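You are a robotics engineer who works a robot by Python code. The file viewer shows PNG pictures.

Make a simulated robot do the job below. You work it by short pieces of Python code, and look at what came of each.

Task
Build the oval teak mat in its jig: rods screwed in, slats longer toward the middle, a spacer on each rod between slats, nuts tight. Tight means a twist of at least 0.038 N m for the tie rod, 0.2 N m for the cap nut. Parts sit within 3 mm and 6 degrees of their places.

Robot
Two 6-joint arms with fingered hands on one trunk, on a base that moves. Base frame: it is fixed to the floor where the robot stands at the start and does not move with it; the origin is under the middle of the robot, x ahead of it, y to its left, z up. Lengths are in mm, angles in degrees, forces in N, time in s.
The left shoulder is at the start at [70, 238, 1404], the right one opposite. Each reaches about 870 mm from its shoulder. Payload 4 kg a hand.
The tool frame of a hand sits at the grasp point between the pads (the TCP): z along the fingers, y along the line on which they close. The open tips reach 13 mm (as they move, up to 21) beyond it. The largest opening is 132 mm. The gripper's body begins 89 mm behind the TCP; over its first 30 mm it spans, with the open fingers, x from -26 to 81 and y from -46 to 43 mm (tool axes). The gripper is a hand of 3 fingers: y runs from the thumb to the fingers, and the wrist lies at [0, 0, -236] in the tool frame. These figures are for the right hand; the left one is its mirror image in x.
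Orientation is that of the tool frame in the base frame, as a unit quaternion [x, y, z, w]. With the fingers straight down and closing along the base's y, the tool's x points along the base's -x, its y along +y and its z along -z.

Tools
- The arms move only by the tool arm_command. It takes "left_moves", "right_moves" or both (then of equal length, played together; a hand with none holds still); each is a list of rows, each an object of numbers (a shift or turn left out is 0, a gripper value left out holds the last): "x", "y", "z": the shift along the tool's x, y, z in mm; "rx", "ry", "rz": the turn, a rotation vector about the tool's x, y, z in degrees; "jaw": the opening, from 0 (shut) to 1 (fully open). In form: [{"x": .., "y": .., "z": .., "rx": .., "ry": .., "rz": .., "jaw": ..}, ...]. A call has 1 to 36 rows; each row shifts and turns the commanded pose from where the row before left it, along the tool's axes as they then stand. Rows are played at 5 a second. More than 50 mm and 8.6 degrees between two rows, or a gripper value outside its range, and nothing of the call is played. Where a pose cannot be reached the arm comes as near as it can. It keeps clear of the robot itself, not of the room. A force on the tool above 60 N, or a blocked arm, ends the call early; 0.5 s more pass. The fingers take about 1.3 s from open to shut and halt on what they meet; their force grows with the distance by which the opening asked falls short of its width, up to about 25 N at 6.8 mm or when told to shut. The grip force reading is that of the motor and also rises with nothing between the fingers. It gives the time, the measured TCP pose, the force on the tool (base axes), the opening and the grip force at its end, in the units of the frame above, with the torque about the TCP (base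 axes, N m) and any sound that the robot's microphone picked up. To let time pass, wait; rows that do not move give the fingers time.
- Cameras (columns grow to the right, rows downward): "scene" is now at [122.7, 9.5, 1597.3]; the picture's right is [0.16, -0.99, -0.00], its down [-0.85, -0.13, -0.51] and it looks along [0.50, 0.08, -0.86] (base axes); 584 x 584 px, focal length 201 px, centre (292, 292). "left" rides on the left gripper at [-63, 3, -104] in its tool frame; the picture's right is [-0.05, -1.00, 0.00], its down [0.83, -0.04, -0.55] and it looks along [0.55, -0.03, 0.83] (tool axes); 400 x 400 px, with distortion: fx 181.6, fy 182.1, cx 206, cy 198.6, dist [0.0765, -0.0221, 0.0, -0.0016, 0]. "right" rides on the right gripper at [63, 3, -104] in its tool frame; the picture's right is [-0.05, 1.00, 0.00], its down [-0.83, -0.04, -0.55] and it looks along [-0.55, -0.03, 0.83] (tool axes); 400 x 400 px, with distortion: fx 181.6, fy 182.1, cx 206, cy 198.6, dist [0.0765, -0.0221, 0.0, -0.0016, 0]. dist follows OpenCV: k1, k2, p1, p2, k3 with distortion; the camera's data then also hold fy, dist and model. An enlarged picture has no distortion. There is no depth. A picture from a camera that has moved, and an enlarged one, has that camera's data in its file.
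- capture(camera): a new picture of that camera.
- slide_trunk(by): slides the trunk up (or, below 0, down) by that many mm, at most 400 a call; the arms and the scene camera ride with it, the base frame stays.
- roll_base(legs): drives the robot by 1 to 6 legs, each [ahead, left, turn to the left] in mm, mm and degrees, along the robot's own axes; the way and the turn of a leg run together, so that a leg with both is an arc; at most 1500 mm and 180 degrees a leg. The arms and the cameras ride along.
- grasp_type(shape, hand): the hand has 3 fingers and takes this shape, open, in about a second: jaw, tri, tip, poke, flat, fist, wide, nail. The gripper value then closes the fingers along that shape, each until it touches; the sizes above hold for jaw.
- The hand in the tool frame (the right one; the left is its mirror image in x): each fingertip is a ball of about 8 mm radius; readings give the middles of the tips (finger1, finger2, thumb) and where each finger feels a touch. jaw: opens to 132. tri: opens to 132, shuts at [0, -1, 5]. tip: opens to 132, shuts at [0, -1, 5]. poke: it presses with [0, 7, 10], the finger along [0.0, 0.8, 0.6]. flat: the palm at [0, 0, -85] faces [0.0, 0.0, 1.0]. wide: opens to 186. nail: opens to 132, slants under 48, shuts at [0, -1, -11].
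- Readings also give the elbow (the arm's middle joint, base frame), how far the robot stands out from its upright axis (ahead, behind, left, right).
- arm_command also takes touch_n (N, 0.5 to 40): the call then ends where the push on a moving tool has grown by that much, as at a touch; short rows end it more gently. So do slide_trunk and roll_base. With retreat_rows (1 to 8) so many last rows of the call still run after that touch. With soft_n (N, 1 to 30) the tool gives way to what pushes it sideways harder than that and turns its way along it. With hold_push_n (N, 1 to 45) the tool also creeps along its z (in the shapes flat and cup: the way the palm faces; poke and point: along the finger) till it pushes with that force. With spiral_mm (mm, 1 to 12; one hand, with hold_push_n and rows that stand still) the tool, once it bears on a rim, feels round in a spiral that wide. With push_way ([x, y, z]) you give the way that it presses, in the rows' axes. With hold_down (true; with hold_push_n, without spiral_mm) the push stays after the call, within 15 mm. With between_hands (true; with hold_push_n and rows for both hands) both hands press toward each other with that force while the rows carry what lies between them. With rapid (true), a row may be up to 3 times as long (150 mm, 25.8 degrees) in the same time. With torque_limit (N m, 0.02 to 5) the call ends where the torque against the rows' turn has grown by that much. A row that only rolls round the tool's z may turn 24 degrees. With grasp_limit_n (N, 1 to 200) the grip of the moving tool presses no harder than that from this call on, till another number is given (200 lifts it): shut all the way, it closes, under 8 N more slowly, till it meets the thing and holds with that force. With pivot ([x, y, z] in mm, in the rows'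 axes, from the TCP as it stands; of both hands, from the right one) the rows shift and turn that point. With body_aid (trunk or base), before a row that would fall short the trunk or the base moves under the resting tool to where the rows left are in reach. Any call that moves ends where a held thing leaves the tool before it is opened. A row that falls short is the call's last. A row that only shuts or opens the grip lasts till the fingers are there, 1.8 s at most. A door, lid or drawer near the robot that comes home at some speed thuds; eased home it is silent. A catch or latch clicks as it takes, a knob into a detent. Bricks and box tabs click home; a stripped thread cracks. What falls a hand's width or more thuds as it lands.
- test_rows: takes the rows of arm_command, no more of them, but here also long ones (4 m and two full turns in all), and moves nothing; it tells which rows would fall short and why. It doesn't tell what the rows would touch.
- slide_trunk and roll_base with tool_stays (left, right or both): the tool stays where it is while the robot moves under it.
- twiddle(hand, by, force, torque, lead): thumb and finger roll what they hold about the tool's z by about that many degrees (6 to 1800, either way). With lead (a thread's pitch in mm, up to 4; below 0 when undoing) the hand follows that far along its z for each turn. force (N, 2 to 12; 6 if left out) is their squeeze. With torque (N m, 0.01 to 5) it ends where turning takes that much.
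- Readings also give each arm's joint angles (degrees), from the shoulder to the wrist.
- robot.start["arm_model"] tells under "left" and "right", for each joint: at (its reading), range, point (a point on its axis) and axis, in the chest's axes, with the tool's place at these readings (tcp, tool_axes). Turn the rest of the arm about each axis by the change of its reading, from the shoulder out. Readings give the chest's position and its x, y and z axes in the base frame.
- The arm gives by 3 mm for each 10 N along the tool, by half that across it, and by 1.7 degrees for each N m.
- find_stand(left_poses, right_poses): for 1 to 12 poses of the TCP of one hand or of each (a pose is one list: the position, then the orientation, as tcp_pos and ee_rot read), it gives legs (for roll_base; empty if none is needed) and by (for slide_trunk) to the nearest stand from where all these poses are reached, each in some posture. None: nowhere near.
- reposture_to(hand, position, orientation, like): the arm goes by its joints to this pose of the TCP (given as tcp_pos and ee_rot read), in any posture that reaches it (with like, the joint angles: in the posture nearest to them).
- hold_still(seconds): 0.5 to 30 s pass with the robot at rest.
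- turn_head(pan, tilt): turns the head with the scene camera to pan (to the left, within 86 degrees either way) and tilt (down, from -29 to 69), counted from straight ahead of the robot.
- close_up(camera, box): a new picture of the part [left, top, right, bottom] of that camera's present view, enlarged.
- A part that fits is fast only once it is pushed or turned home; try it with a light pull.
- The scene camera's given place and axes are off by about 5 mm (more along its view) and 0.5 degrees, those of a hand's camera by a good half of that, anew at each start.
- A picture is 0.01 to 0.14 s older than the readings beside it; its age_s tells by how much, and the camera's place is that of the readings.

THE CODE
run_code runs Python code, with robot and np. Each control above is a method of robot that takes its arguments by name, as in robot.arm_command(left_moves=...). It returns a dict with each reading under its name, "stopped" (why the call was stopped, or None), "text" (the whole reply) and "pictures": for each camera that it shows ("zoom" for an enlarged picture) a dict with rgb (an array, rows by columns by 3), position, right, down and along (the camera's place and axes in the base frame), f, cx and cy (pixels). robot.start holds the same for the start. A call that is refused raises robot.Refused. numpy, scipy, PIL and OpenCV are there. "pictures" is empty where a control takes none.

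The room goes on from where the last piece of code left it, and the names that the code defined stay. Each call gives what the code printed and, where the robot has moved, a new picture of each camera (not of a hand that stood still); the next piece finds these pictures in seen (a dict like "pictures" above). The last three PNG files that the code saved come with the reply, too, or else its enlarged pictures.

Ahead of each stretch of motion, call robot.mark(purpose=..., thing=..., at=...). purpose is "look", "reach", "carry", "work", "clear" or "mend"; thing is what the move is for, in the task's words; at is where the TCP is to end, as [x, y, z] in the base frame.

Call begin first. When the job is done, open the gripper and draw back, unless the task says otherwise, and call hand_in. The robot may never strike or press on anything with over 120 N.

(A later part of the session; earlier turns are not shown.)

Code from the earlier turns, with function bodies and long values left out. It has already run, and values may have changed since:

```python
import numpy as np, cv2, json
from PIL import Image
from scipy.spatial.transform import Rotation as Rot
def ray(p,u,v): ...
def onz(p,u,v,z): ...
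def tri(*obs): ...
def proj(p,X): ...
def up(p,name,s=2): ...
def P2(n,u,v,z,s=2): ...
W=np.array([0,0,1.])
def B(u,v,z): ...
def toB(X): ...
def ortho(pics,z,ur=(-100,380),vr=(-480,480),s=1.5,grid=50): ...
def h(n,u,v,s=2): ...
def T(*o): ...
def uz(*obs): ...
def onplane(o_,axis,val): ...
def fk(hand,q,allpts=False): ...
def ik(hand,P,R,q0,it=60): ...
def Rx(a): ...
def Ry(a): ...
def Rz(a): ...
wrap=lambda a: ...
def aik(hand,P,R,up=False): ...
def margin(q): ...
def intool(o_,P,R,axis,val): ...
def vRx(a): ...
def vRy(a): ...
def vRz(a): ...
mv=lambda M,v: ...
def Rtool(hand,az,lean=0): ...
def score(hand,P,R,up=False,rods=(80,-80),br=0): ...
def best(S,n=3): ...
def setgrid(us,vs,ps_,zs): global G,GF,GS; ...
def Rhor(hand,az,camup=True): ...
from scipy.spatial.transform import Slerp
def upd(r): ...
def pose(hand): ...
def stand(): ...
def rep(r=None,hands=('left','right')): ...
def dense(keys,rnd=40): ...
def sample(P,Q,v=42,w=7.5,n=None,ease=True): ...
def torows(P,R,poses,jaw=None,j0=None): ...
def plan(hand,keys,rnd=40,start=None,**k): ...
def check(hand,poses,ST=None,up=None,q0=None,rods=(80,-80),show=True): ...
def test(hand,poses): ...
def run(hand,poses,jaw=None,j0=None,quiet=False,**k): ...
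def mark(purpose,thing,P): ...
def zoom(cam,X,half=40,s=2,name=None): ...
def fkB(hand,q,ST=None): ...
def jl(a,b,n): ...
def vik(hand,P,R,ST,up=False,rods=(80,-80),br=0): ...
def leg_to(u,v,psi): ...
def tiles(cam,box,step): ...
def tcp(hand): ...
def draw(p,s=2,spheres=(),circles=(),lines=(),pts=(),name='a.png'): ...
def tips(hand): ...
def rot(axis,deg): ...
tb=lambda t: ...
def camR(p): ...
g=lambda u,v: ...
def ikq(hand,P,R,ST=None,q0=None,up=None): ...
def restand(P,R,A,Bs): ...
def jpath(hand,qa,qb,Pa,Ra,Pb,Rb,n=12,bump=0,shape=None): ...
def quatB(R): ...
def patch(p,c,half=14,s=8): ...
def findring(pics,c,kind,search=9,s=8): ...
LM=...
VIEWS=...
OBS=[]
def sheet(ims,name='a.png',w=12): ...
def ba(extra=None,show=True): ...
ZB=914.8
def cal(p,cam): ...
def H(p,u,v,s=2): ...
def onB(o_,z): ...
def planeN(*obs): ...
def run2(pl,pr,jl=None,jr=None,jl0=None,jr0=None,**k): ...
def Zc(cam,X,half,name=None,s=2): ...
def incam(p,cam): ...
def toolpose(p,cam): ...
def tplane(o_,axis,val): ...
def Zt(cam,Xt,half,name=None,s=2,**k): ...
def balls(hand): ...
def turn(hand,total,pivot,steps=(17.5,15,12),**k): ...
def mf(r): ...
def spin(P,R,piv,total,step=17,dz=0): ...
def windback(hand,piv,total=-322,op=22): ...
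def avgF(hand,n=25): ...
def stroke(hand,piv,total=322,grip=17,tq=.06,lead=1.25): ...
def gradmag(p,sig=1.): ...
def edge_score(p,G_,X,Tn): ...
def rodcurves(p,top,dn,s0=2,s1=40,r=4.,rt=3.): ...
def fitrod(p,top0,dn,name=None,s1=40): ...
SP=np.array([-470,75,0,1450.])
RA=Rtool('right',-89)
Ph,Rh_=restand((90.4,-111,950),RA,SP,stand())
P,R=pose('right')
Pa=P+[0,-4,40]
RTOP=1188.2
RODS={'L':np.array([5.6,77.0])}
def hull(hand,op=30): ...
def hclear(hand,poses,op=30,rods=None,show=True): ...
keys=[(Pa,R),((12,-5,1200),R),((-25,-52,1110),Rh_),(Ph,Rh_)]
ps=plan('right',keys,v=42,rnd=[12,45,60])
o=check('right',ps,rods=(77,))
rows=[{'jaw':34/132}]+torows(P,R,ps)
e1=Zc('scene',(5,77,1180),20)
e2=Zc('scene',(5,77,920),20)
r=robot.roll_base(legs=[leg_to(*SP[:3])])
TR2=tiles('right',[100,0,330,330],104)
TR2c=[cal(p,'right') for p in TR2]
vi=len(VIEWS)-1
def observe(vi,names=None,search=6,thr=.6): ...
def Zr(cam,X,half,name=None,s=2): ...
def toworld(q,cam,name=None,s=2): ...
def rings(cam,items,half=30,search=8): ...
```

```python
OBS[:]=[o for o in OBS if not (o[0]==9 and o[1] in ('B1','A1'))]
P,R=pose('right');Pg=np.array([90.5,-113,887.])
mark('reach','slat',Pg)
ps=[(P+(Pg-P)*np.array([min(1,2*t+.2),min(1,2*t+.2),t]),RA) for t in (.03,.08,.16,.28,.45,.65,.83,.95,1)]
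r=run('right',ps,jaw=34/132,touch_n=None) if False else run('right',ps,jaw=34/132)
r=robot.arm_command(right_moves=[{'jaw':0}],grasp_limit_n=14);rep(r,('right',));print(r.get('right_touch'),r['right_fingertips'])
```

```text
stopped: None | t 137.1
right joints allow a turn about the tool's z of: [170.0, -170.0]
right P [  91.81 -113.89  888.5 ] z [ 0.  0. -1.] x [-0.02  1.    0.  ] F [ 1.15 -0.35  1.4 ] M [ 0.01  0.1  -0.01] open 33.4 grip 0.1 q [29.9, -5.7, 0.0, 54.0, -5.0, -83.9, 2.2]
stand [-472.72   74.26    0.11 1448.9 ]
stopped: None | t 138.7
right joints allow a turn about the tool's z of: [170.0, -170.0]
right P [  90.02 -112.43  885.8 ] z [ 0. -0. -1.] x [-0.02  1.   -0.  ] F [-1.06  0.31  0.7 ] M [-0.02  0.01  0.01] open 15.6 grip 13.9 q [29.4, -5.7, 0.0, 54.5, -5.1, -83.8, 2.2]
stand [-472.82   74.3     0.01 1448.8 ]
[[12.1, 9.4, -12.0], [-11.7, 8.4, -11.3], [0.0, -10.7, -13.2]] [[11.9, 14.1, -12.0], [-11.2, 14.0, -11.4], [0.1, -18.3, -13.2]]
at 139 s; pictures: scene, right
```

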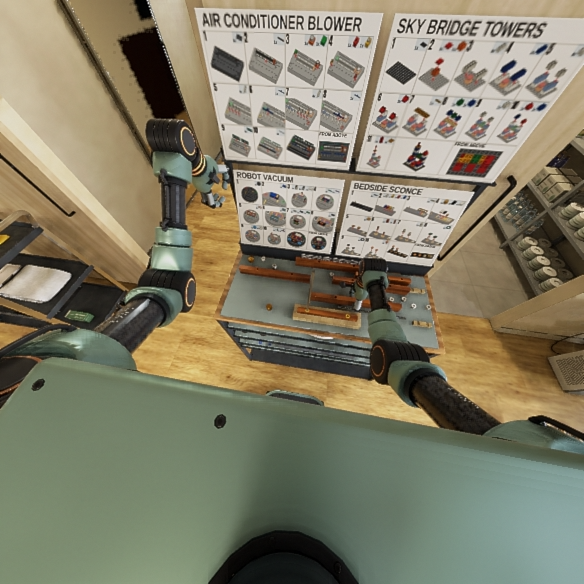

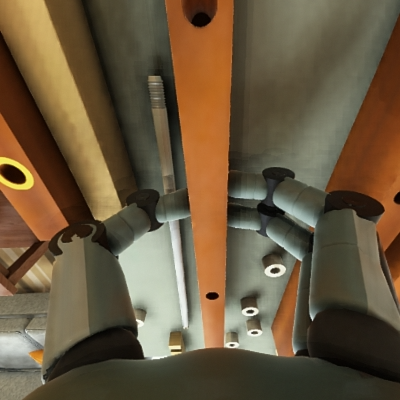

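```python
P,R=pose('right');mark('carry','slat',P+[34,45,0])
ps=[(P+np.array(d,float),R) for d in ((0,2,2.5),(3,14,4),(9,29,4),(17,41,4),(27,45,4),(33,45,3),(34,45,1),(34,45,0))]
rows=torows(P,R,ps)+[{'jaw':30/132}]
r=robot.arm_command(right_moves=rows);rep(r,('right',))
P,R=pose('right');Rr2=Rtool('right',-91.6);Pr2=np.array([58.8,-178,912.])
mark('reach','tie rod',Pr2)
ps=plan('right',[(P+[0,-8,32],R),((62,-165,925),Rr2),(Pr2,Rr2)],v=30,rnd=[14,10]);check('right',ps,rods=(77,));print(np.array([p for p,_ in ps]))
r=run('right',ps,jaw=None)
q=Zr('right',(58,-190,875),95,'a.png')
```

```text
stopped: None | t 142.2
right joints allow a turn about the tool's z of: [160.0, -180.0]
right P [124.34 -67.54 887.2 ] z [ 0. -0. -1.] x [-0.02  1.   -0.  ] F [-0.26 -0.11 -0.1 ] M [0.04 0.01 0.  ] open 30.6 grip 0.0 q [41.8, -9.3, 0.0, 33.1, -7.3, -75.0, 6.9]
stand [-472.82   74.3     0.01 1448.8 ]
right 7 rows; min margin 7.0 (row 0) clearance 77, max jump 11; end q [ 21.   2.   0.  71.   2. -93.   1.]
[[ 124.34  -70.91  900.7 ]
 [ 117.16  -85.83  919.83]
 [ 101.28 -108.63  921.35]
 [  85.39 -131.43  922.82]
 [  69.5  -154.23  924.3 ]
 [  60.47 -171.21  918.78]
 [  58.8  -178.    912.  ]]
stopped: None | t 144.8
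right joints allow a turn about the tool's z of: [170.0, -170.0]
right P [  59.49 -178.1   910.8 ] z [ 0.    0.01 -1.  ] x [0.03 1.   0.01] F [-0.33  0.24 -0.7 ] M [-0.01  0.01  0.  ] open 30.6 grip 0.0 q [21.5, 1.8, 0.0, 71.5, 1.9, -92.8, 1.4]
stand [-472.82   74.3     0.01 1448.9 ]
at 145 s; pictures: scene, right, a.png
```

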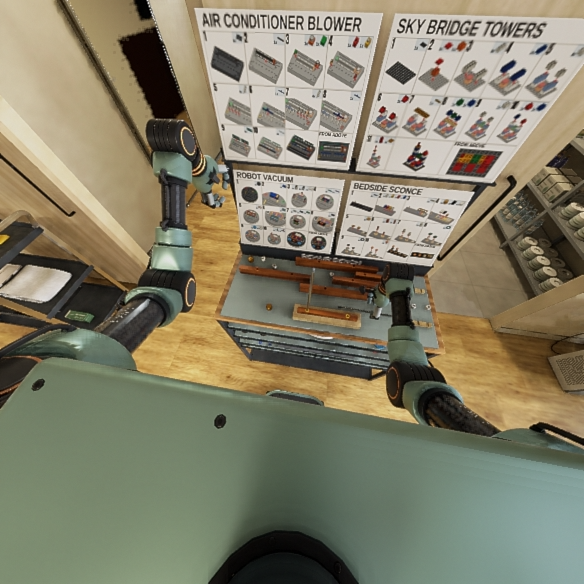

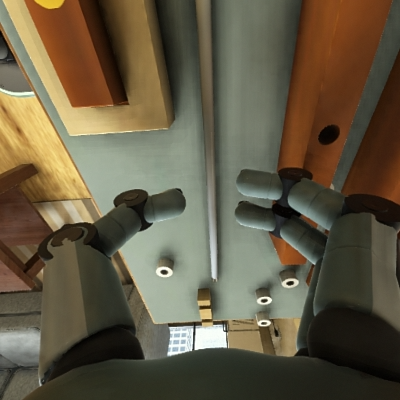

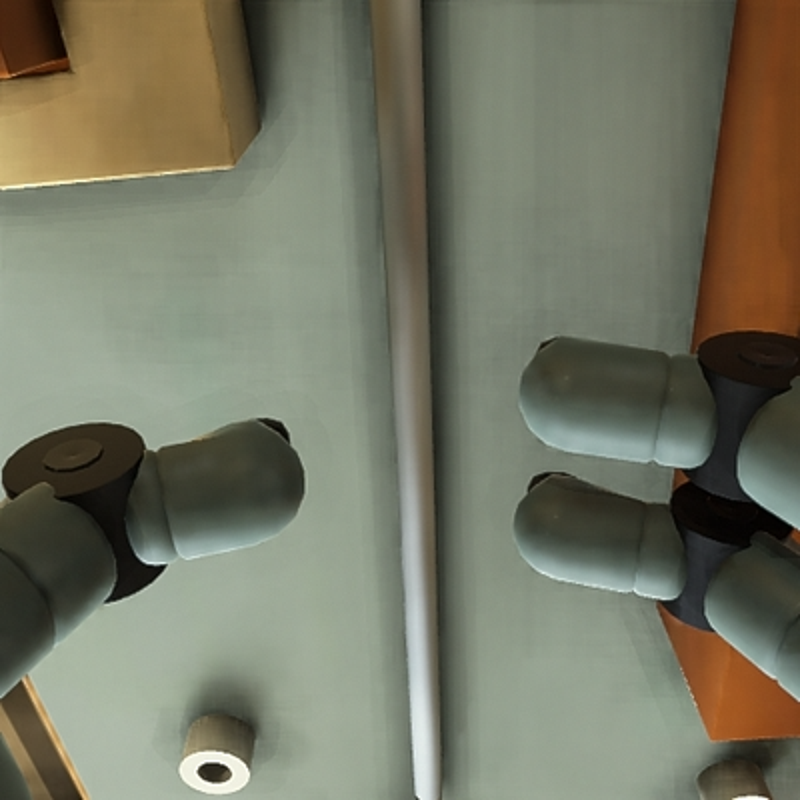

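```python
pts=[onB(H(q,*p),874.7) for p in [(396,5),(412,400),(428,790)]];print(pts,np.degrees(np.arctan2(pts[0][0]-pts[2][0],pts[0][1]-pts[2][1])))
print('slat foot',[onB(H(q,*p),870.8) for p in [(736,5),(692,345)]],'top',onB(H(q,710,740),910.8))
qe=Zr('right',(55,-328,875),20,'a.png');print(onB(H(qe,400,400),874.7))
```

```text
[array([  62.45, -121.89,  874.7 ]), array([  60.38, -190.97,  874.7 ]), array([  56.55, -321.32,  874.7 ])] 1.6940316683749628
slat foot [array([ 116.05, -126.37,  870.8 ]), array([ 116.77, -185.08,  870.8 ])] top [ 116.83 -255.31  910.8 ]
[  55.45 -327.1   874.7 ]
at 145 s; pictures: a.png
```

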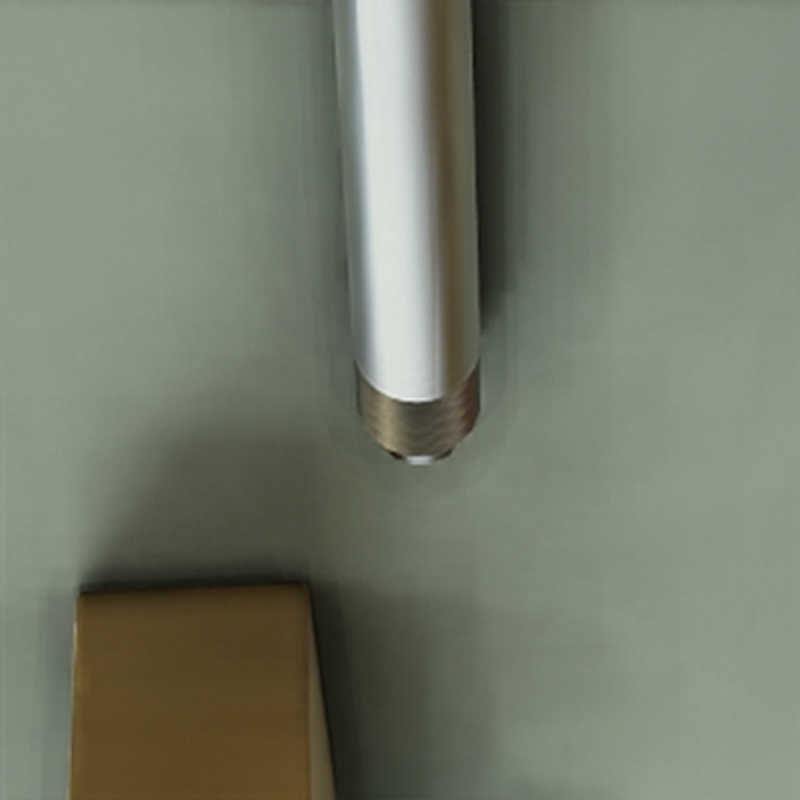

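```python
Rr2=Rtool('right',-91.7);Pg=np.array([60,-180,874.])
mark('reach','tie rod',(60,-180,868))
P,R=pose('right')
ps=[(P+(Pg-P)*np.array([min(1,2*t+.3),min(1,2*t+.3),t]),Rr2) for t in (.15,.42,.72,.92,1)]
r=run('right',ps,jaw=18/132,quiet=True)
r=robot.arm_command(right_moves=[{'z':2}]*6,touch_n=4);rep(r,('right',));print(r.get('right_touch'))
q=Zt('right',(0,0,-8),45,'a.png')
tt=r.get('right_touch') or []
if r['stopped'] and all(t is None or t[2]>-6 for t in tt):
    r=robot.arm_command(right_moves=[{}]*5+[{'jaw':0},{},{}],hold_push_n=5,grasp_limit_n=12);rep(r,('right',));print(r['right_fingertips'],r.get('right_touch'))
    q=Zt('right',(0,0,-8),38,'b.png')
```

```text
stopped: stopped in row 6 (right hand): the force on the tool changed by as much as was asked; the commanded pose now lies on the row's line, as far along as the tool got | t 148.0
right joints allow a turn about the tool's z of: [170.0, -170.0] stopped in row 6 (right hand): the force on the tool changed by as much as was asked; the commanded pose now lies on the row's line, as far along as the tool got
right P [  59.83 -179.41  870.  ] z [ 0. -0. -1.] x [ 0.03  1.   -0.  ] F [1.15 0.73 0.6 ] M [ 0.03 -0.03 -0.03] open 17.6 grip 0.1 q [22.5, 1.6, 0.0, 62.5, 1.3, -84.7, 0.7]
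stand [-472.72   74.26    0.11 1448.9 ]
[[12.4, 14.2, -2.3], None, None]
stopped: None | t 150.1
right joints allow a turn about the tool's z of: [170.0, -170.0]
right P [  59.59 -178.13  868.7 ] z [ 0.   -0.01 -1.  ] x [ 0.03  1.   -0.01] F [0.59 0.41 3.2 ] M [ 0.02 -0.04 -0.02] open 5.5 grip 12.0 q [22.7, 1.6, 0.0, 62.0, 1.2, -84.4, 0.7]
stand [-472.82   74.3     0.11 1449.4 ]
[[11.5, 9.0, -11.8], [-11.9, 9.0, -11.6], [0.3, -12.0, -13.1]] [[11.5, 4.3, -6.6], [-11.1, 5.1, -7.1], [0.1, -6.8, -7.4]]
at 150 s; pictures: scene, right, a.png, b.png
```

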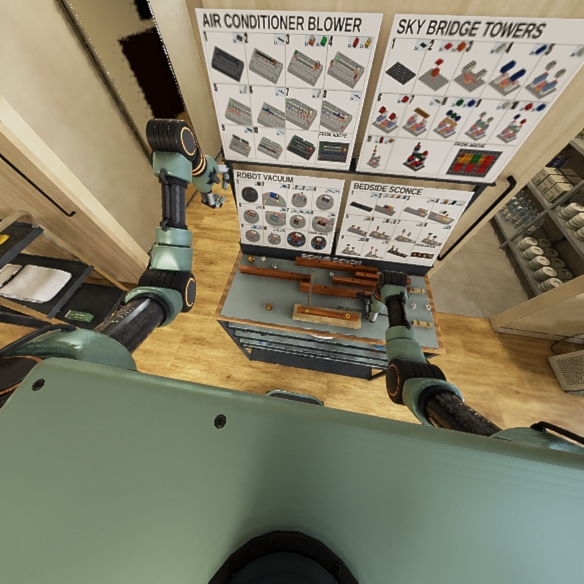

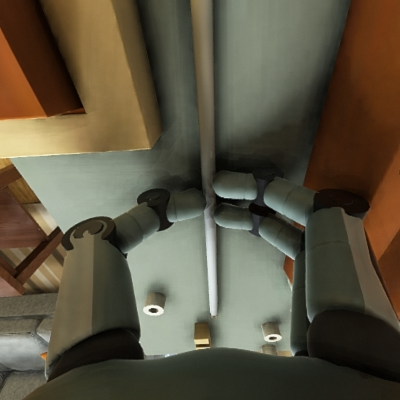

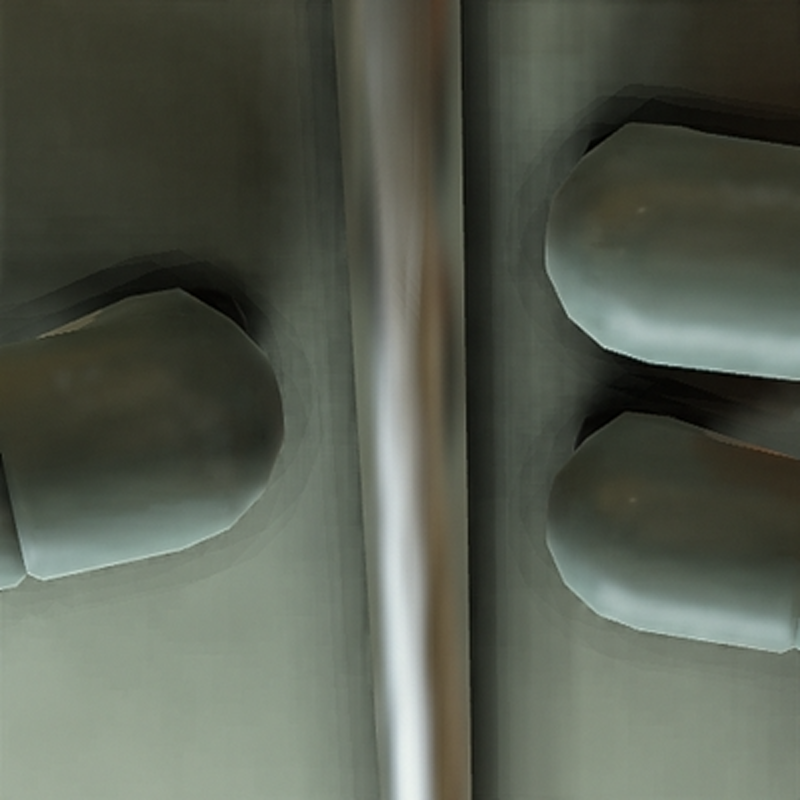

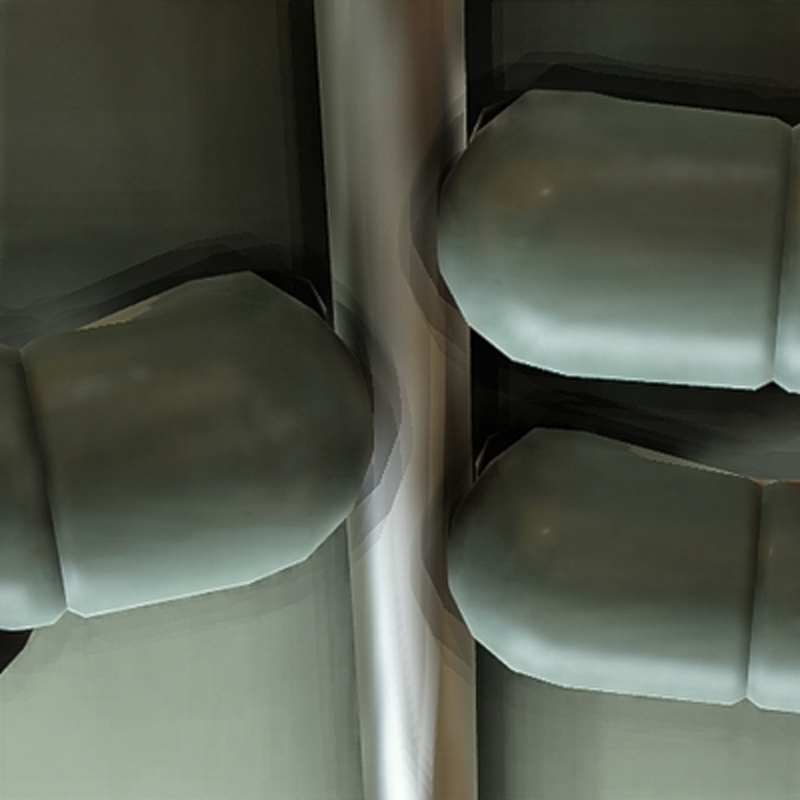

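```python
mark('carry','tie rod',(60,-180,890))
r=robot.arm_command(right_moves=[{'z':-3},{'z':-5},{'z':-7},{'z':-6}]);rep(r,('right',));print(r['right_fingertips'],r.get('right_touch'))
q=Zt('right',(0,0,-8),38,'b.png')
S2=np.array([-658,-145,0,1449.5]);Rh2=Rhor('right',60,True)
Pf=np.array([7,-83,1100.])+4.5*Rh2[:,2]
P,R=pose('right');Pa=P+[0,0,80]
qa=ikq('right',Pa,R);qb=ikq('right',Pf,Rh2,q0=[0,20,0,88,90,-80,-30]);print(qa,qb)
for t in np.linspace(0,1,5):
    ST=stand()*(1-t)+S2*t;c=vik('right',Pf,Rh2,ST[None],False,(77,),0);print(ST,c[0][0].round(),c[1],c[2])
keys=[(Pa,R)]+jpath('right',qa,qb,Pa,R,Pf,Rh2,n=10,bump=25)
ps=plan('right',keys,v=28,w=6.5,rnd=30);ps=[(P+[0,0,7],R),(P+[0,0,20],R),(P+[0,0,38],R)]+ps[2:]
o=check('right',ps,rods=(77,));hclear('right',ps);test('right',ps)
for p,r_ in ps[::2]: print(p.round(),(p-151*r_[:,0]).round(),(p+133*r_[:,0]).round())
```

```text
stopped: None | t 151.4
right joints allow a turn about the tool's z of: [170.0, -170.0]
right P [  59.31 -180.71  885.9 ] z [-0. -0. -1.] x [ 0.03  1.   -0.  ] F [ 0.28 -0.11 -1.8 ] M [ 0.02 -0.01 -0.01] open 1.1 grip 11.2 q [21.8, 1.8, 0.0, 66.6, 1.5, -88.3, 0.7]
stand [-472.82   74.3     0.01 1450.2 ]
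[[12.3, 7.8, -10.9], [-11.7, 8.0, -10.1], [0.5, -10.5, -12.1]] [[9.6, 1.5, -5.2], [-13.7, 2.7, -3.9], [-0.9, -4.9, -4.0]]
[  21.91    2.38    0.     80.02    2.09 -101.98    1.04] [ -9.39  22.     0.    95.06 114.68 -58.21  -5.52]
[-472.82   74.3     0.01 1450.2 ] [ -9.  22.   0.  95. 115. -58.  -6.] [29.] [162.71]
[-519.11   19.47    0.01 1450.03] [ -1.  11.   0.  90. 101. -60.  -1.] [31.13] [102.49]
[-565.41  -35.35    0.01 1449.85] [  7.   2.   0.  81.  92. -60.  -2.] [17.32] [51.99]
[-611.7   -90.18    0.   1449.67] [ 17.  -5.   0.  69.  88. -58.  -5.] [6.79] [35.53]
[-658.  -145.     0.  1449.5] [ 29. -10.   0.  50.  89. -54. -14.] [3.23] [68.98]
right 20 rows; min margin 14.9 (row 4) clearance 84, max jump 8; end q [ -9.  22.   0.  95. 115. -58.  -6.]
hand-rod clearance 128 (ball 19, row 14); wall 161; lowest body z 974
every row is in reach
right fingertips at the last pose, as now bent (base frame): [[495.0, -101.0, 1113.0], [496.0, -100.0, 1089.0], [476.0, -99.0, 1101.0]]
[  59. -181.  893.] [  55. -332.  893.] [ 63. -48. 893.]
[  59. -181.  924.] [  55. -332.  924.] [ 63. -48. 924.]
[  57. -164.  963.] [  56. -314.  947.] [ 57. -32. 977.]
[  50. -132.  964.] [  56. -275.  917.] [  45.   -5. 1006.]
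[  42. -102.  976.] [  52. -232.  900.] [  33.   13. 1043.]
[ 33. -78. 997.] [  45. -189.  895.] [  23.   20. 1086.]
[  25.  -62. 1022.] [  37. -150.  900.] [  15.   15. 1130.]
[  18.  -57. 1050.] [  27. -118.  912.] [  10.   -4. 1171.]
[  13.  -63. 1076.] [ 18. -94. 929.] [   8.  -35. 1206.]
[  10.  -76. 1096.] [ 11. -81. 945.] [   9.  -71. 1229.]
at 151 s; pictures: scene, right, b.png
```

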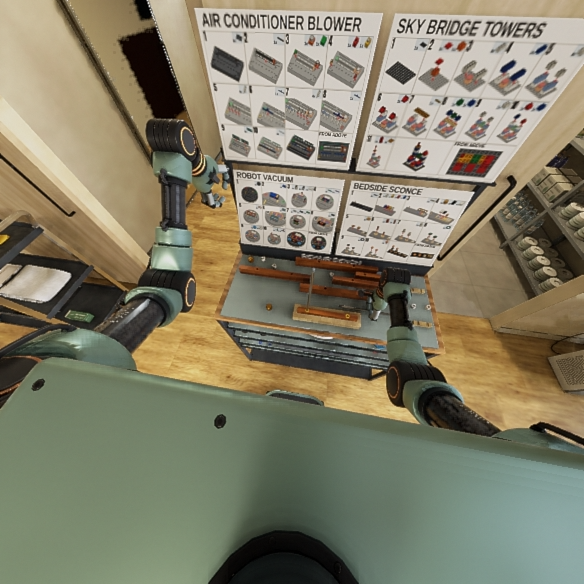

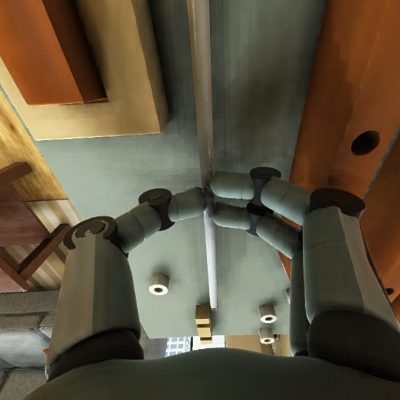

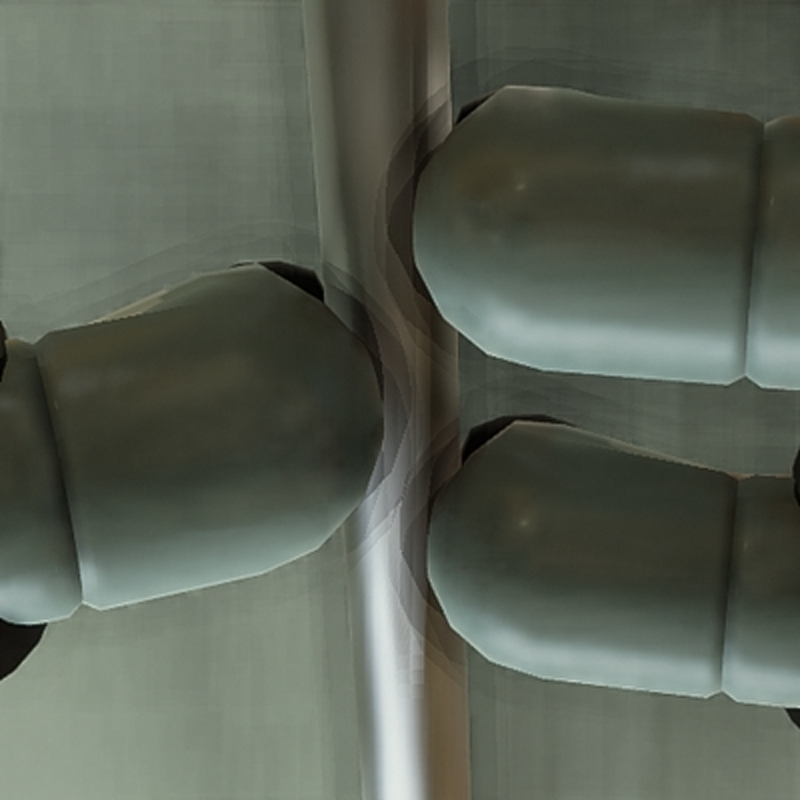

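```python
sl=Slerp([0,1],Rot.from_matrix([R,Rh2]));keys=[(P+[0,0,62],R)]
for t in np.linspace(0,1,11)[1:]:
    r_=sl(t).as_matrix();p=P+(Pf-P)*t;p[2]=max(948+151*r_[2,0],0)+(Pf[2]-948-151)*t;keys.append((p,r_))
keys[-1]=(Pf,Rh2)
ps=plan('right',keys,v=24,w=6,rnd=20);ps=[(P+[0,0,7],R),(P+[0,0,19],R)]+ps[1:]
o=check('right',ps,rods=(77,));hclear('right',ps);test('right',ps)
for p,r_ in ps[::2]: print(p.round(),(p-151*r_[:,0]).round(),(p+133*r_[:,0]).round())
```

```text
right 21 rows; min margin 14.3 (row 5) clearance 84, max jump 8; end q [ -9.  22.   0.  95. 115. -58.  -6.]
hand-rod clearance 143 (ball 19, row 20); wall 161; lowest body z 974
every row is in reach
right fingertips at the last pose, as now bent (base frame): [[495.0, -100.0, 1113.0], [495.0, -100.0, 1089.0], [476.0, -99.0, 1101.0]]
[  59. -181.  893.] [  55. -332.  893.] [ 63. -48. 893.]
[  59. -181.  921.] [  55. -332.  921.] [ 63. -48. 920.]
[  56. -174.  962.] [  49. -324.  948.] [ 63. -42. 975.]
[  50. -162.  991.] [  37. -306.  948.] [  61.  -35. 1028.]
[  44. -149. 1018.] [  27. -282.  948.] [  58.  -32. 1080.]
[  38. -136. 1043.] [  19. -253.  948.] [  54.  -34. 1126.]
[  31. -124. 1064.] [  13. -219.  948.] [  47.  -40. 1166.]
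[  25. -111. 1081.] [  10. -182.  948.] [  39.  -49. 1197.]
[  19.  -99. 1092.] [   8. -143.  948.] [  28.  -60. 1219.]
[  13.  -86. 1099.] [   8. -102.  949.] [  16.  -72. 1231.]
[   9.  -79. 1100.] [  9. -79. 949.] [   9.  -79. 1233.]
at 151 s; pictures: scene
```

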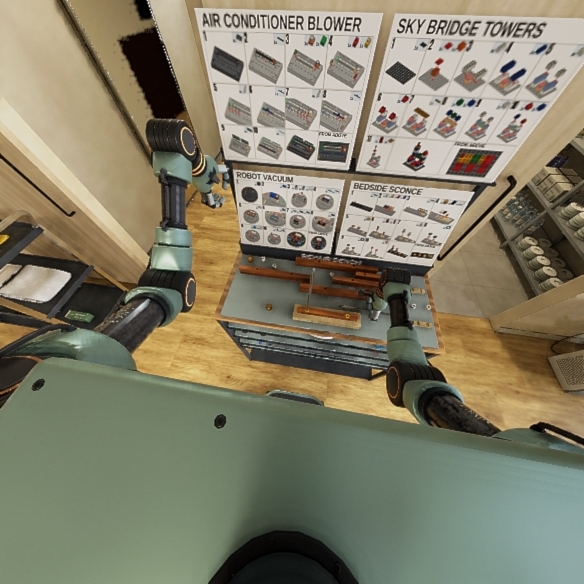

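```python
mark('carry','tie rod',Pf)
r=run('right',ps);print(r.get('right_touch'))
if not r['stopped']:
    S2=np.array([-659,-146,0,1449.5])
    r=robot.roll_base(legs=[leg_to(*S2[:3])],tool_stays='right');rep(r);print(r.get('right_touch'))
    a2=Zc('scene',(7,-83,925),20,'a.png');a1=Zr('right',(7,-83,930),25,'b.png');a3=Zc('left',(7,-83,930),25,'c.png')
```

```text
stopped: None | t 156.1
right joints allow a turn about the tool's z of: [170.0, -160.0]
right P [   7.58  -79.43 1100.4 ] z [ 0.5   0.87 -0.  ] x [0. 0. 1.] F [-0.13 -0.06 -0.8 ] M [0.04 0.   0.02] open 0.0 grip 12.8 q [-9.5, 21.9, 0.0, 96.1, 114.0, -57.8, -4.5]
stand [-472.82   74.3     0.01 1448.6 ]
[[11.0, 2.3, -4.3], [-14.8, 2.5, -3.0], [-1.6, -4.6, -3.5]]
stopped: None | t 162.5
left P [  31.4   179.07 1244.8 ] z [ 0.54 -0.02 -0.84] x [-0.29 -0.94 -0.16] F [-0.5  -0.99 -0.7 ] M [ 0.02 -0.02  0.01] open 18.4 grip 0.1 q [45.6, 15.1, 0.0, 87.0, 16.3, -100.2, 160.1]
right P [   8.96  -78.14 1101.1 ] z [ 0.5   0.87 -0.  ] x [0. 0. 1.] F [ 0.17 -0.39 -0.8 ] M [-0.02 -0.01 -0.02] open 0.0 grip 11.8 q [28.8, -10.9, 0.0, 50.5, 87.8, -53.7, -12.7]
stand [-661.9  -148.93    0.31 1449.4 ]
[[10.5, 2.8, -3.5], [-16.3, 2.9, -3.2], [-3.0, -4.8, -4.2]]
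at 162 s; pictures: scene, right, left, a.png, b.png, c.png
```

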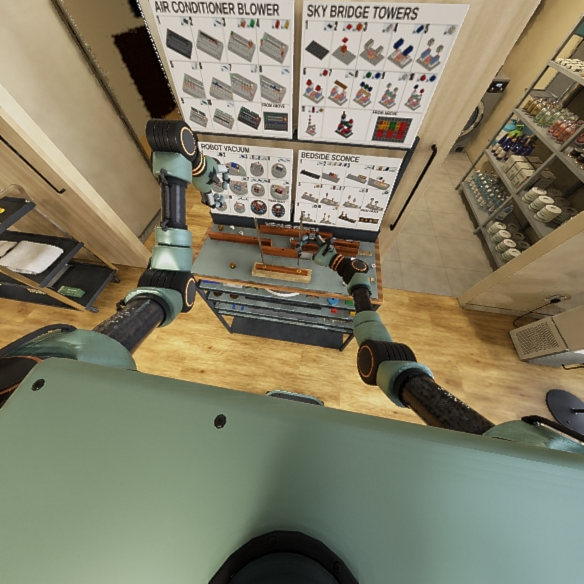

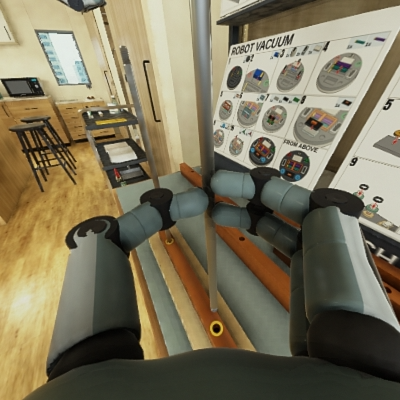

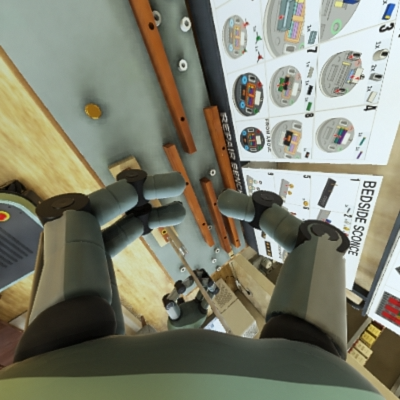

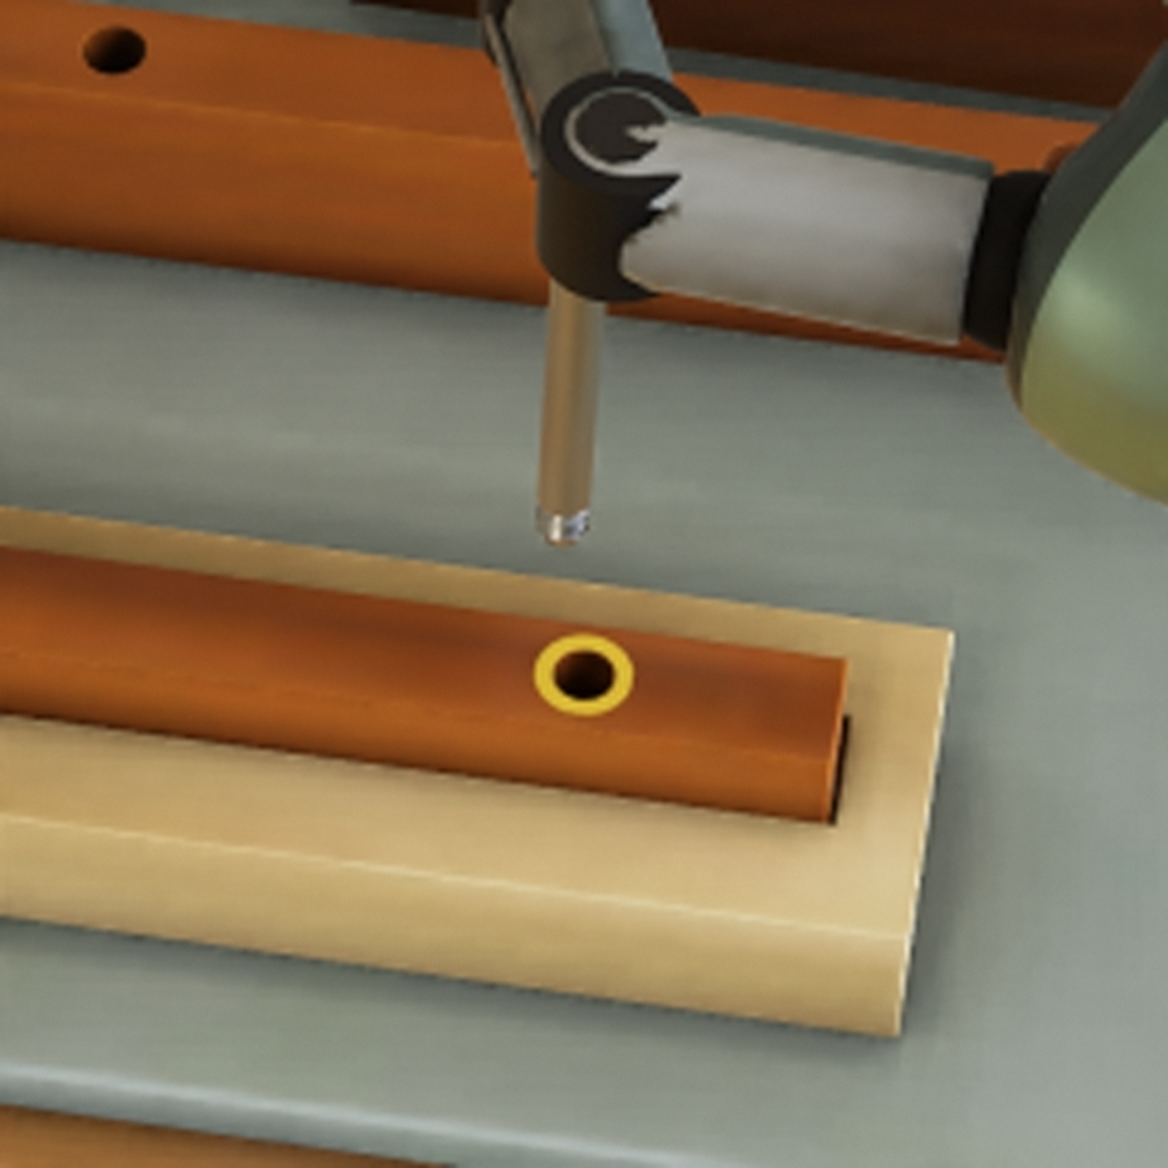

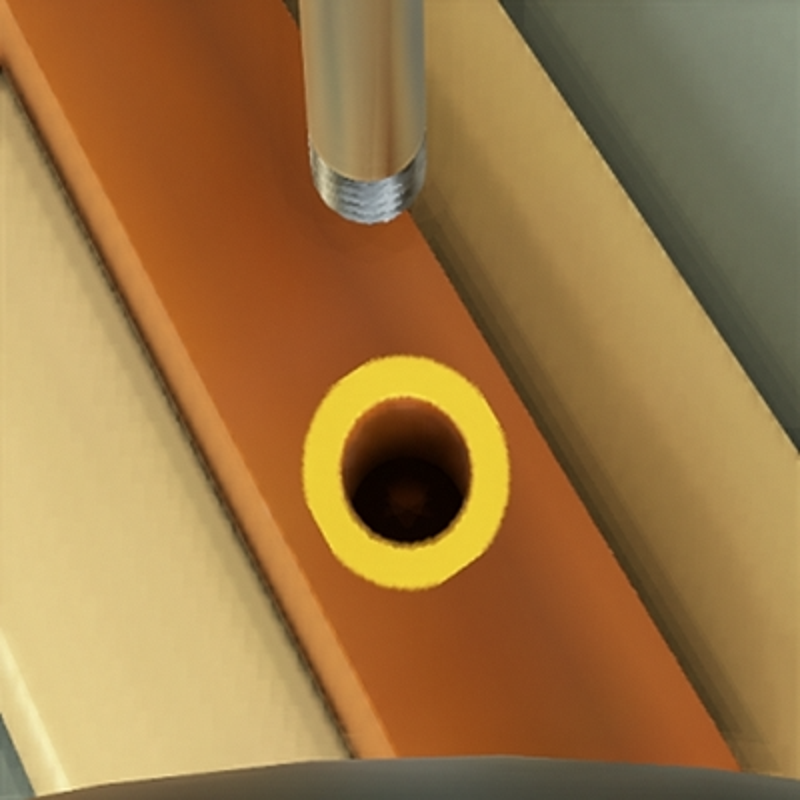

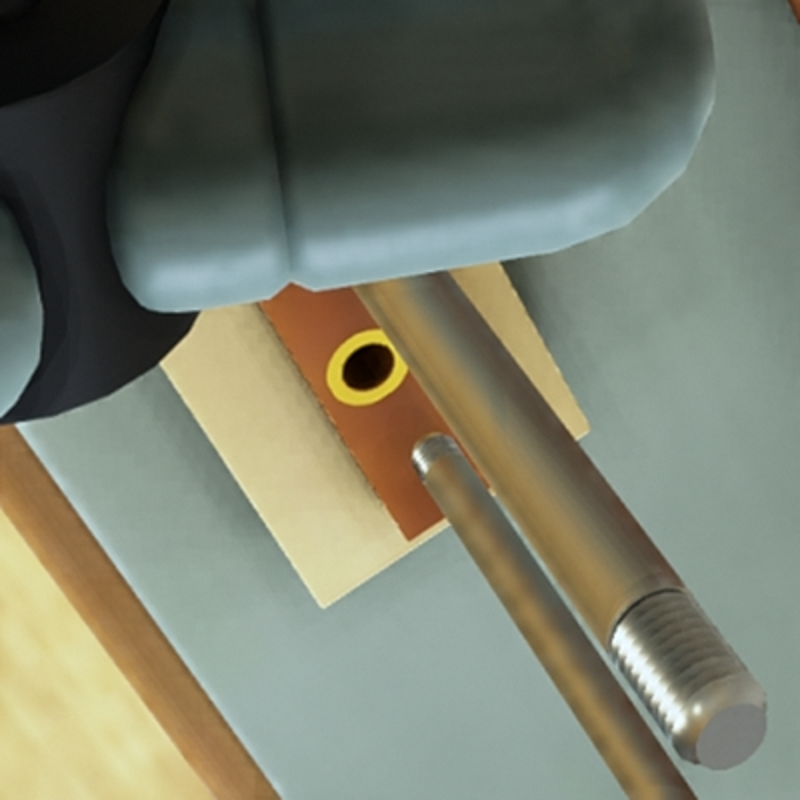

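```python
ins,e=T(H(a1,406,472),H(a2,584,675),H(a3,368,367));print('insert',ins,e,[onB(o,ZB) for o in (H(a1,406,472),H(a2,584,675),H(a3,368,367))])
jn,e=T(H(a1,368,135),H(a2,564,503),H(a3,440,464));print('low junction',jn,e)
print('hole depth',[ (z,np.linalg.norm(onB(H(a1,404,459),z)[:2]-onB(H(a1,406,472),ZB)[:2]).round(2)) for z in (903,904,905,906)])
a4=Zc('scene',(7,-80,1228),20,'a.png');a5=Zc('left',(7,-80,1228),20,'b.png')
```

```text
insert [  7.4  -82.52 915.29] [0.8, 1.4, 0.9] [array([  8.3 , -82.03, 914.8 ]), array([  6.1, -82.1, 914.8]), array([  7.77, -84.  , 914.8 ])]
low junction [  8.18 -77.69 955.15] [0.9, 1.0, 0.5]
hole depth [(903, np.float64(5.55)), (904, np.float64(5.15)), (905, np.float64(4.75)), (906, np.float64(4.36))]
at 162 s; pictures: a.png, b.png
```

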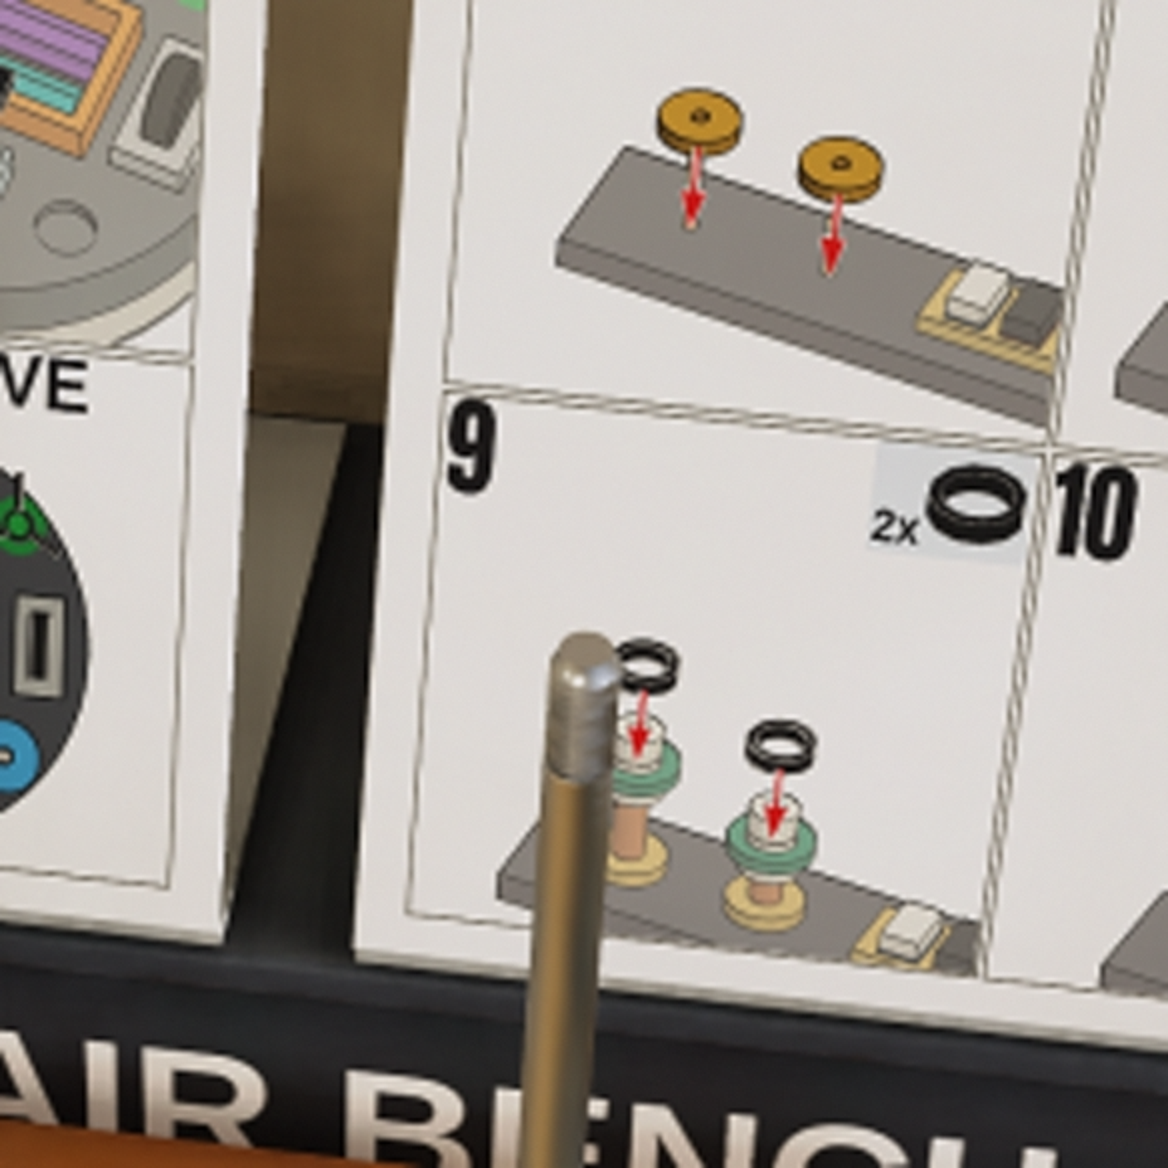

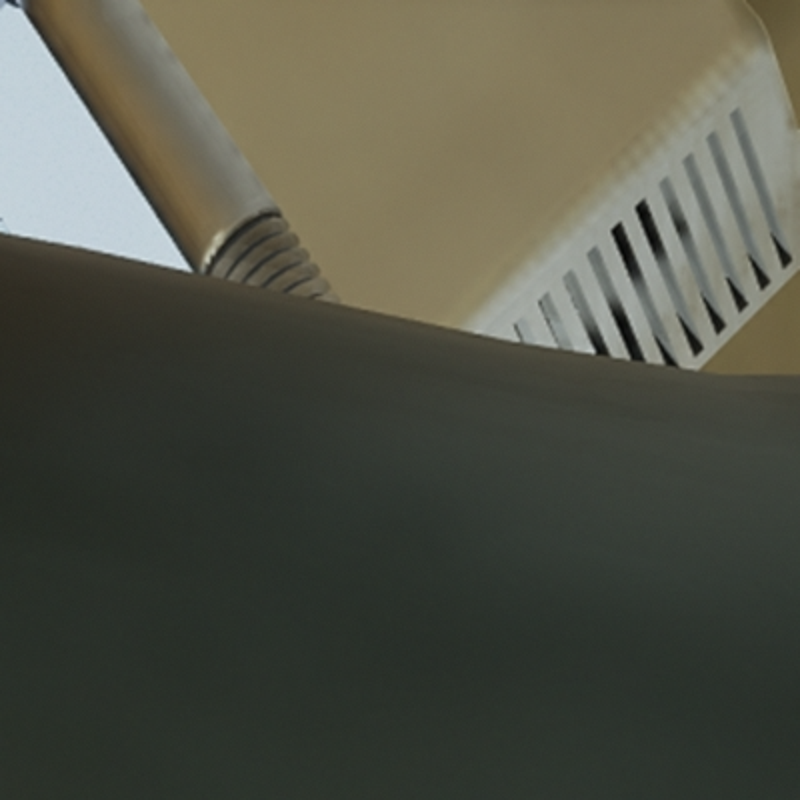

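```python
def align(o_,X):
    p,u,v=o_;o,d=ray(p,u,v);w=B(*X)-o;q=dict(p);q['position']=o+(w-d*(w@d));return q,q['position']-o
insR=onB(H(a1,406,472),ZB)
A2_,sh2=align(H(a2,584,675),insR);A3_,sh3=align(H(a3,368,367),insR)
jn,e=T(H(a1,368,135),H(A2_,564,503),H(A3_,440,464));print('low junction',jn,e,'offset',jn-insR)
A4_=dict(a4);A4_['position']=a4['position']+sh2;A5_=dict(a5);A5_['position']=a5['position']+sh3
jt,e=T(H(A4_,580,771),H(A5_,240,243));print('top junction',jt,e,jt-jn)
P,R=pose('right');print('in tool',R.T@(jn-P),R.T@(jt-P))
d=(jt-jn)/np.linalg.norm(jt-jn);ax=np.cross(d,W);dR=Rot.from_rotvec(ax).as_matrix();print('tilt',np.degrees(np.linalg.norm(ax)))
Pn=insR+[0,0,8+4]+dR@(P-jn);Rn=dR@R;print(Pn)
pr_=plan('right',[(Pn,Rn)],v=10);check('right',pr_,rods=(77,))
Rt=Rtool('left',180+50)
print(ikq('left',(8,-83,1224),Rt))
pl_=plan('left',[((22,40,1238),rot([0,1,0],-18)@Rt),((8,-83,1224),Rt)],v=35,rnd=50);o=check('left',pl_,rods=(77,));hclear('left',pl_);print(o[:,[0,1,2,8,9]])
run2(pl_,pr_,test=True)
```

```text
low junction [  9.09 -77.17 954.65] [0.1, 0.5, 0.5] offset [ 0.79  4.86 39.85]
top junction [   6.83  -81.3  1214.22] [0.4, 0.4] [ -2.27  -4.13 259.57]
in tool [-146.45   -0.25    1.36] [113.11  -0.35  -4.14]
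tilt 1.0391689870711036
[   9.44  -80.67 1073.24]
right 5 rows; min margin 3.6 (row 0) clearance 73, max jump 3; end q [ 32. -10.   0.  41.  93. -53. -20.]
[  73.34  -17.03    0.     33.79   -5.06 -107.76  154.5 ]
left 9 rows; min margin 3.1 (row 5) clearance 171, max jump 11; end q [  73.  -17.    0.   34.   -5. -108.  154.]
hand-rod clearance 50 (ball 17, row 4); wall 328; lowest body z 1300
[[  30.23  161.76 1243.95  157.13   13.69]
 [  27.89  127.13 1242.26  152.32   10.1 ]
 [  25.55   92.5  1240.57  147.76    7.36]
 [  22.98   57.91 1238.55  144.45    5.34]
 [  19.86   23.41 1235.76  143.73    3.87]
 [  16.2   -10.96 1232.2   145.76    3.06]
 [  12.3   -45.26 1228.3   149.52    3.48]
 [   9.37  -70.99 1225.37  152.83    5.37]
 [   8.    -83.   1224.    154.5     4.39]]
every row is in reach
left fingertips at the last pose, as now bent (base frame): [[475.0, -76.0, 1235.0], [468.0, -99.0, 1235.0], [508.0, -99.0, 1237.0]]
right fingertips at the last pose, as now bent (base frame): [[497.0, -103.0, 1086.0], [496.0, -103.0, 1062.0], [478.0, -101.0, 1074.0]]
at 162 s; pictures: scene
```

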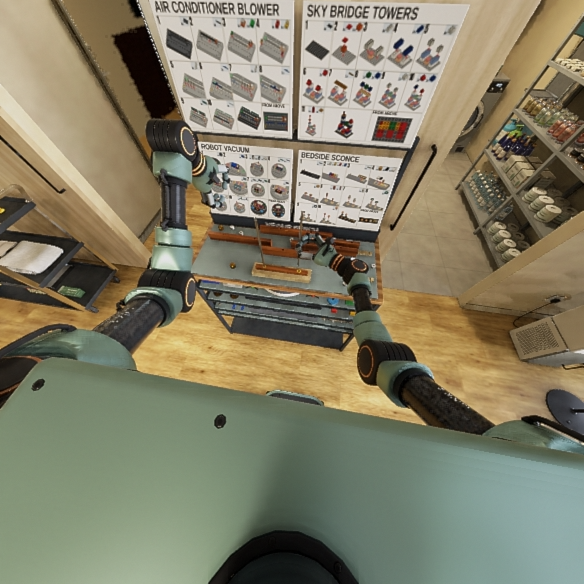

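```python
mark('carry','tie rod',Pn)
r=robot.grasp_type(shape='tip',hand='left');upd(r)
Rt=Rtool('left',238);pivL=np.array([-6.3,.3,0])
Pt=np.array([insR[0],insR[1],1226.])-Rt@pivL
P,R=pose('right')
pl_=plan('left',[((22,40,1240),rot([0,1,0],-18)@Rt),(Pt,Rt)],v=35,rnd=50);o=check('left',pl_,rods=(77,));hclear('left',pl_)
pr_=plan('right',[(Pn,Rn)],v=10)
r=run2(pl_,pr_,jl=20/132);print(r.get('right_touch'))
a2=Zc('scene',(7,-83,920),15,'a.png',1);a1=Zr('right',(7,-83,920),20,'b.png');a3=Zr('left',(7,-83,920),15,'c.png')
```

```text
left 10 rows; min margin 2.6 (row 6) clearance 171, max jump 10; end q [  73.  -18.    0.   35.   -5. -109.  163.]
hand-rod clearance 51 (ball 18, row 3); wall 328; lowest body z 1300
stopped: None | t 166.6
left joints allow a turn about the tool's z of: [330.0, -10.0] right joints allow a turn about the tool's z of: [190.0, -150.0]
left P [   4.68  -85.37 1226.9 ] z [-0.  0. -1.] x [-0.53 -0.85 -0.  ] F [-0.11  0.26 -0.2 ] M [-0.03 -0.02 -0.04] open 20.1 grip 0.0 q [71.4, -17.5, 0.0, 38.9, -6.0, -110.9, 162.5]
right P [   9.57  -81.19 1073.7 ] z [ 0.5   0.86 -0.02] x [0.01 0.02 1.  ] F [ 0.35 -0.46 -0.8 ] M [-0.02 -0.01 -0.02] open 0.0 grip 11.5 q [30.4, -10.2, 0.0, 43.9, 91.1, -53.1, -18.5]
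stand [-661.86 -148.83    0.31 1449.1 ]
[[11.9, 3.4, -4.6], [-15.7, 3.5, -4.2], [-2.8, -5.2, -3.8]]
at 167 s; pictures: scene, right, left, a.png, b.png, c.png
```

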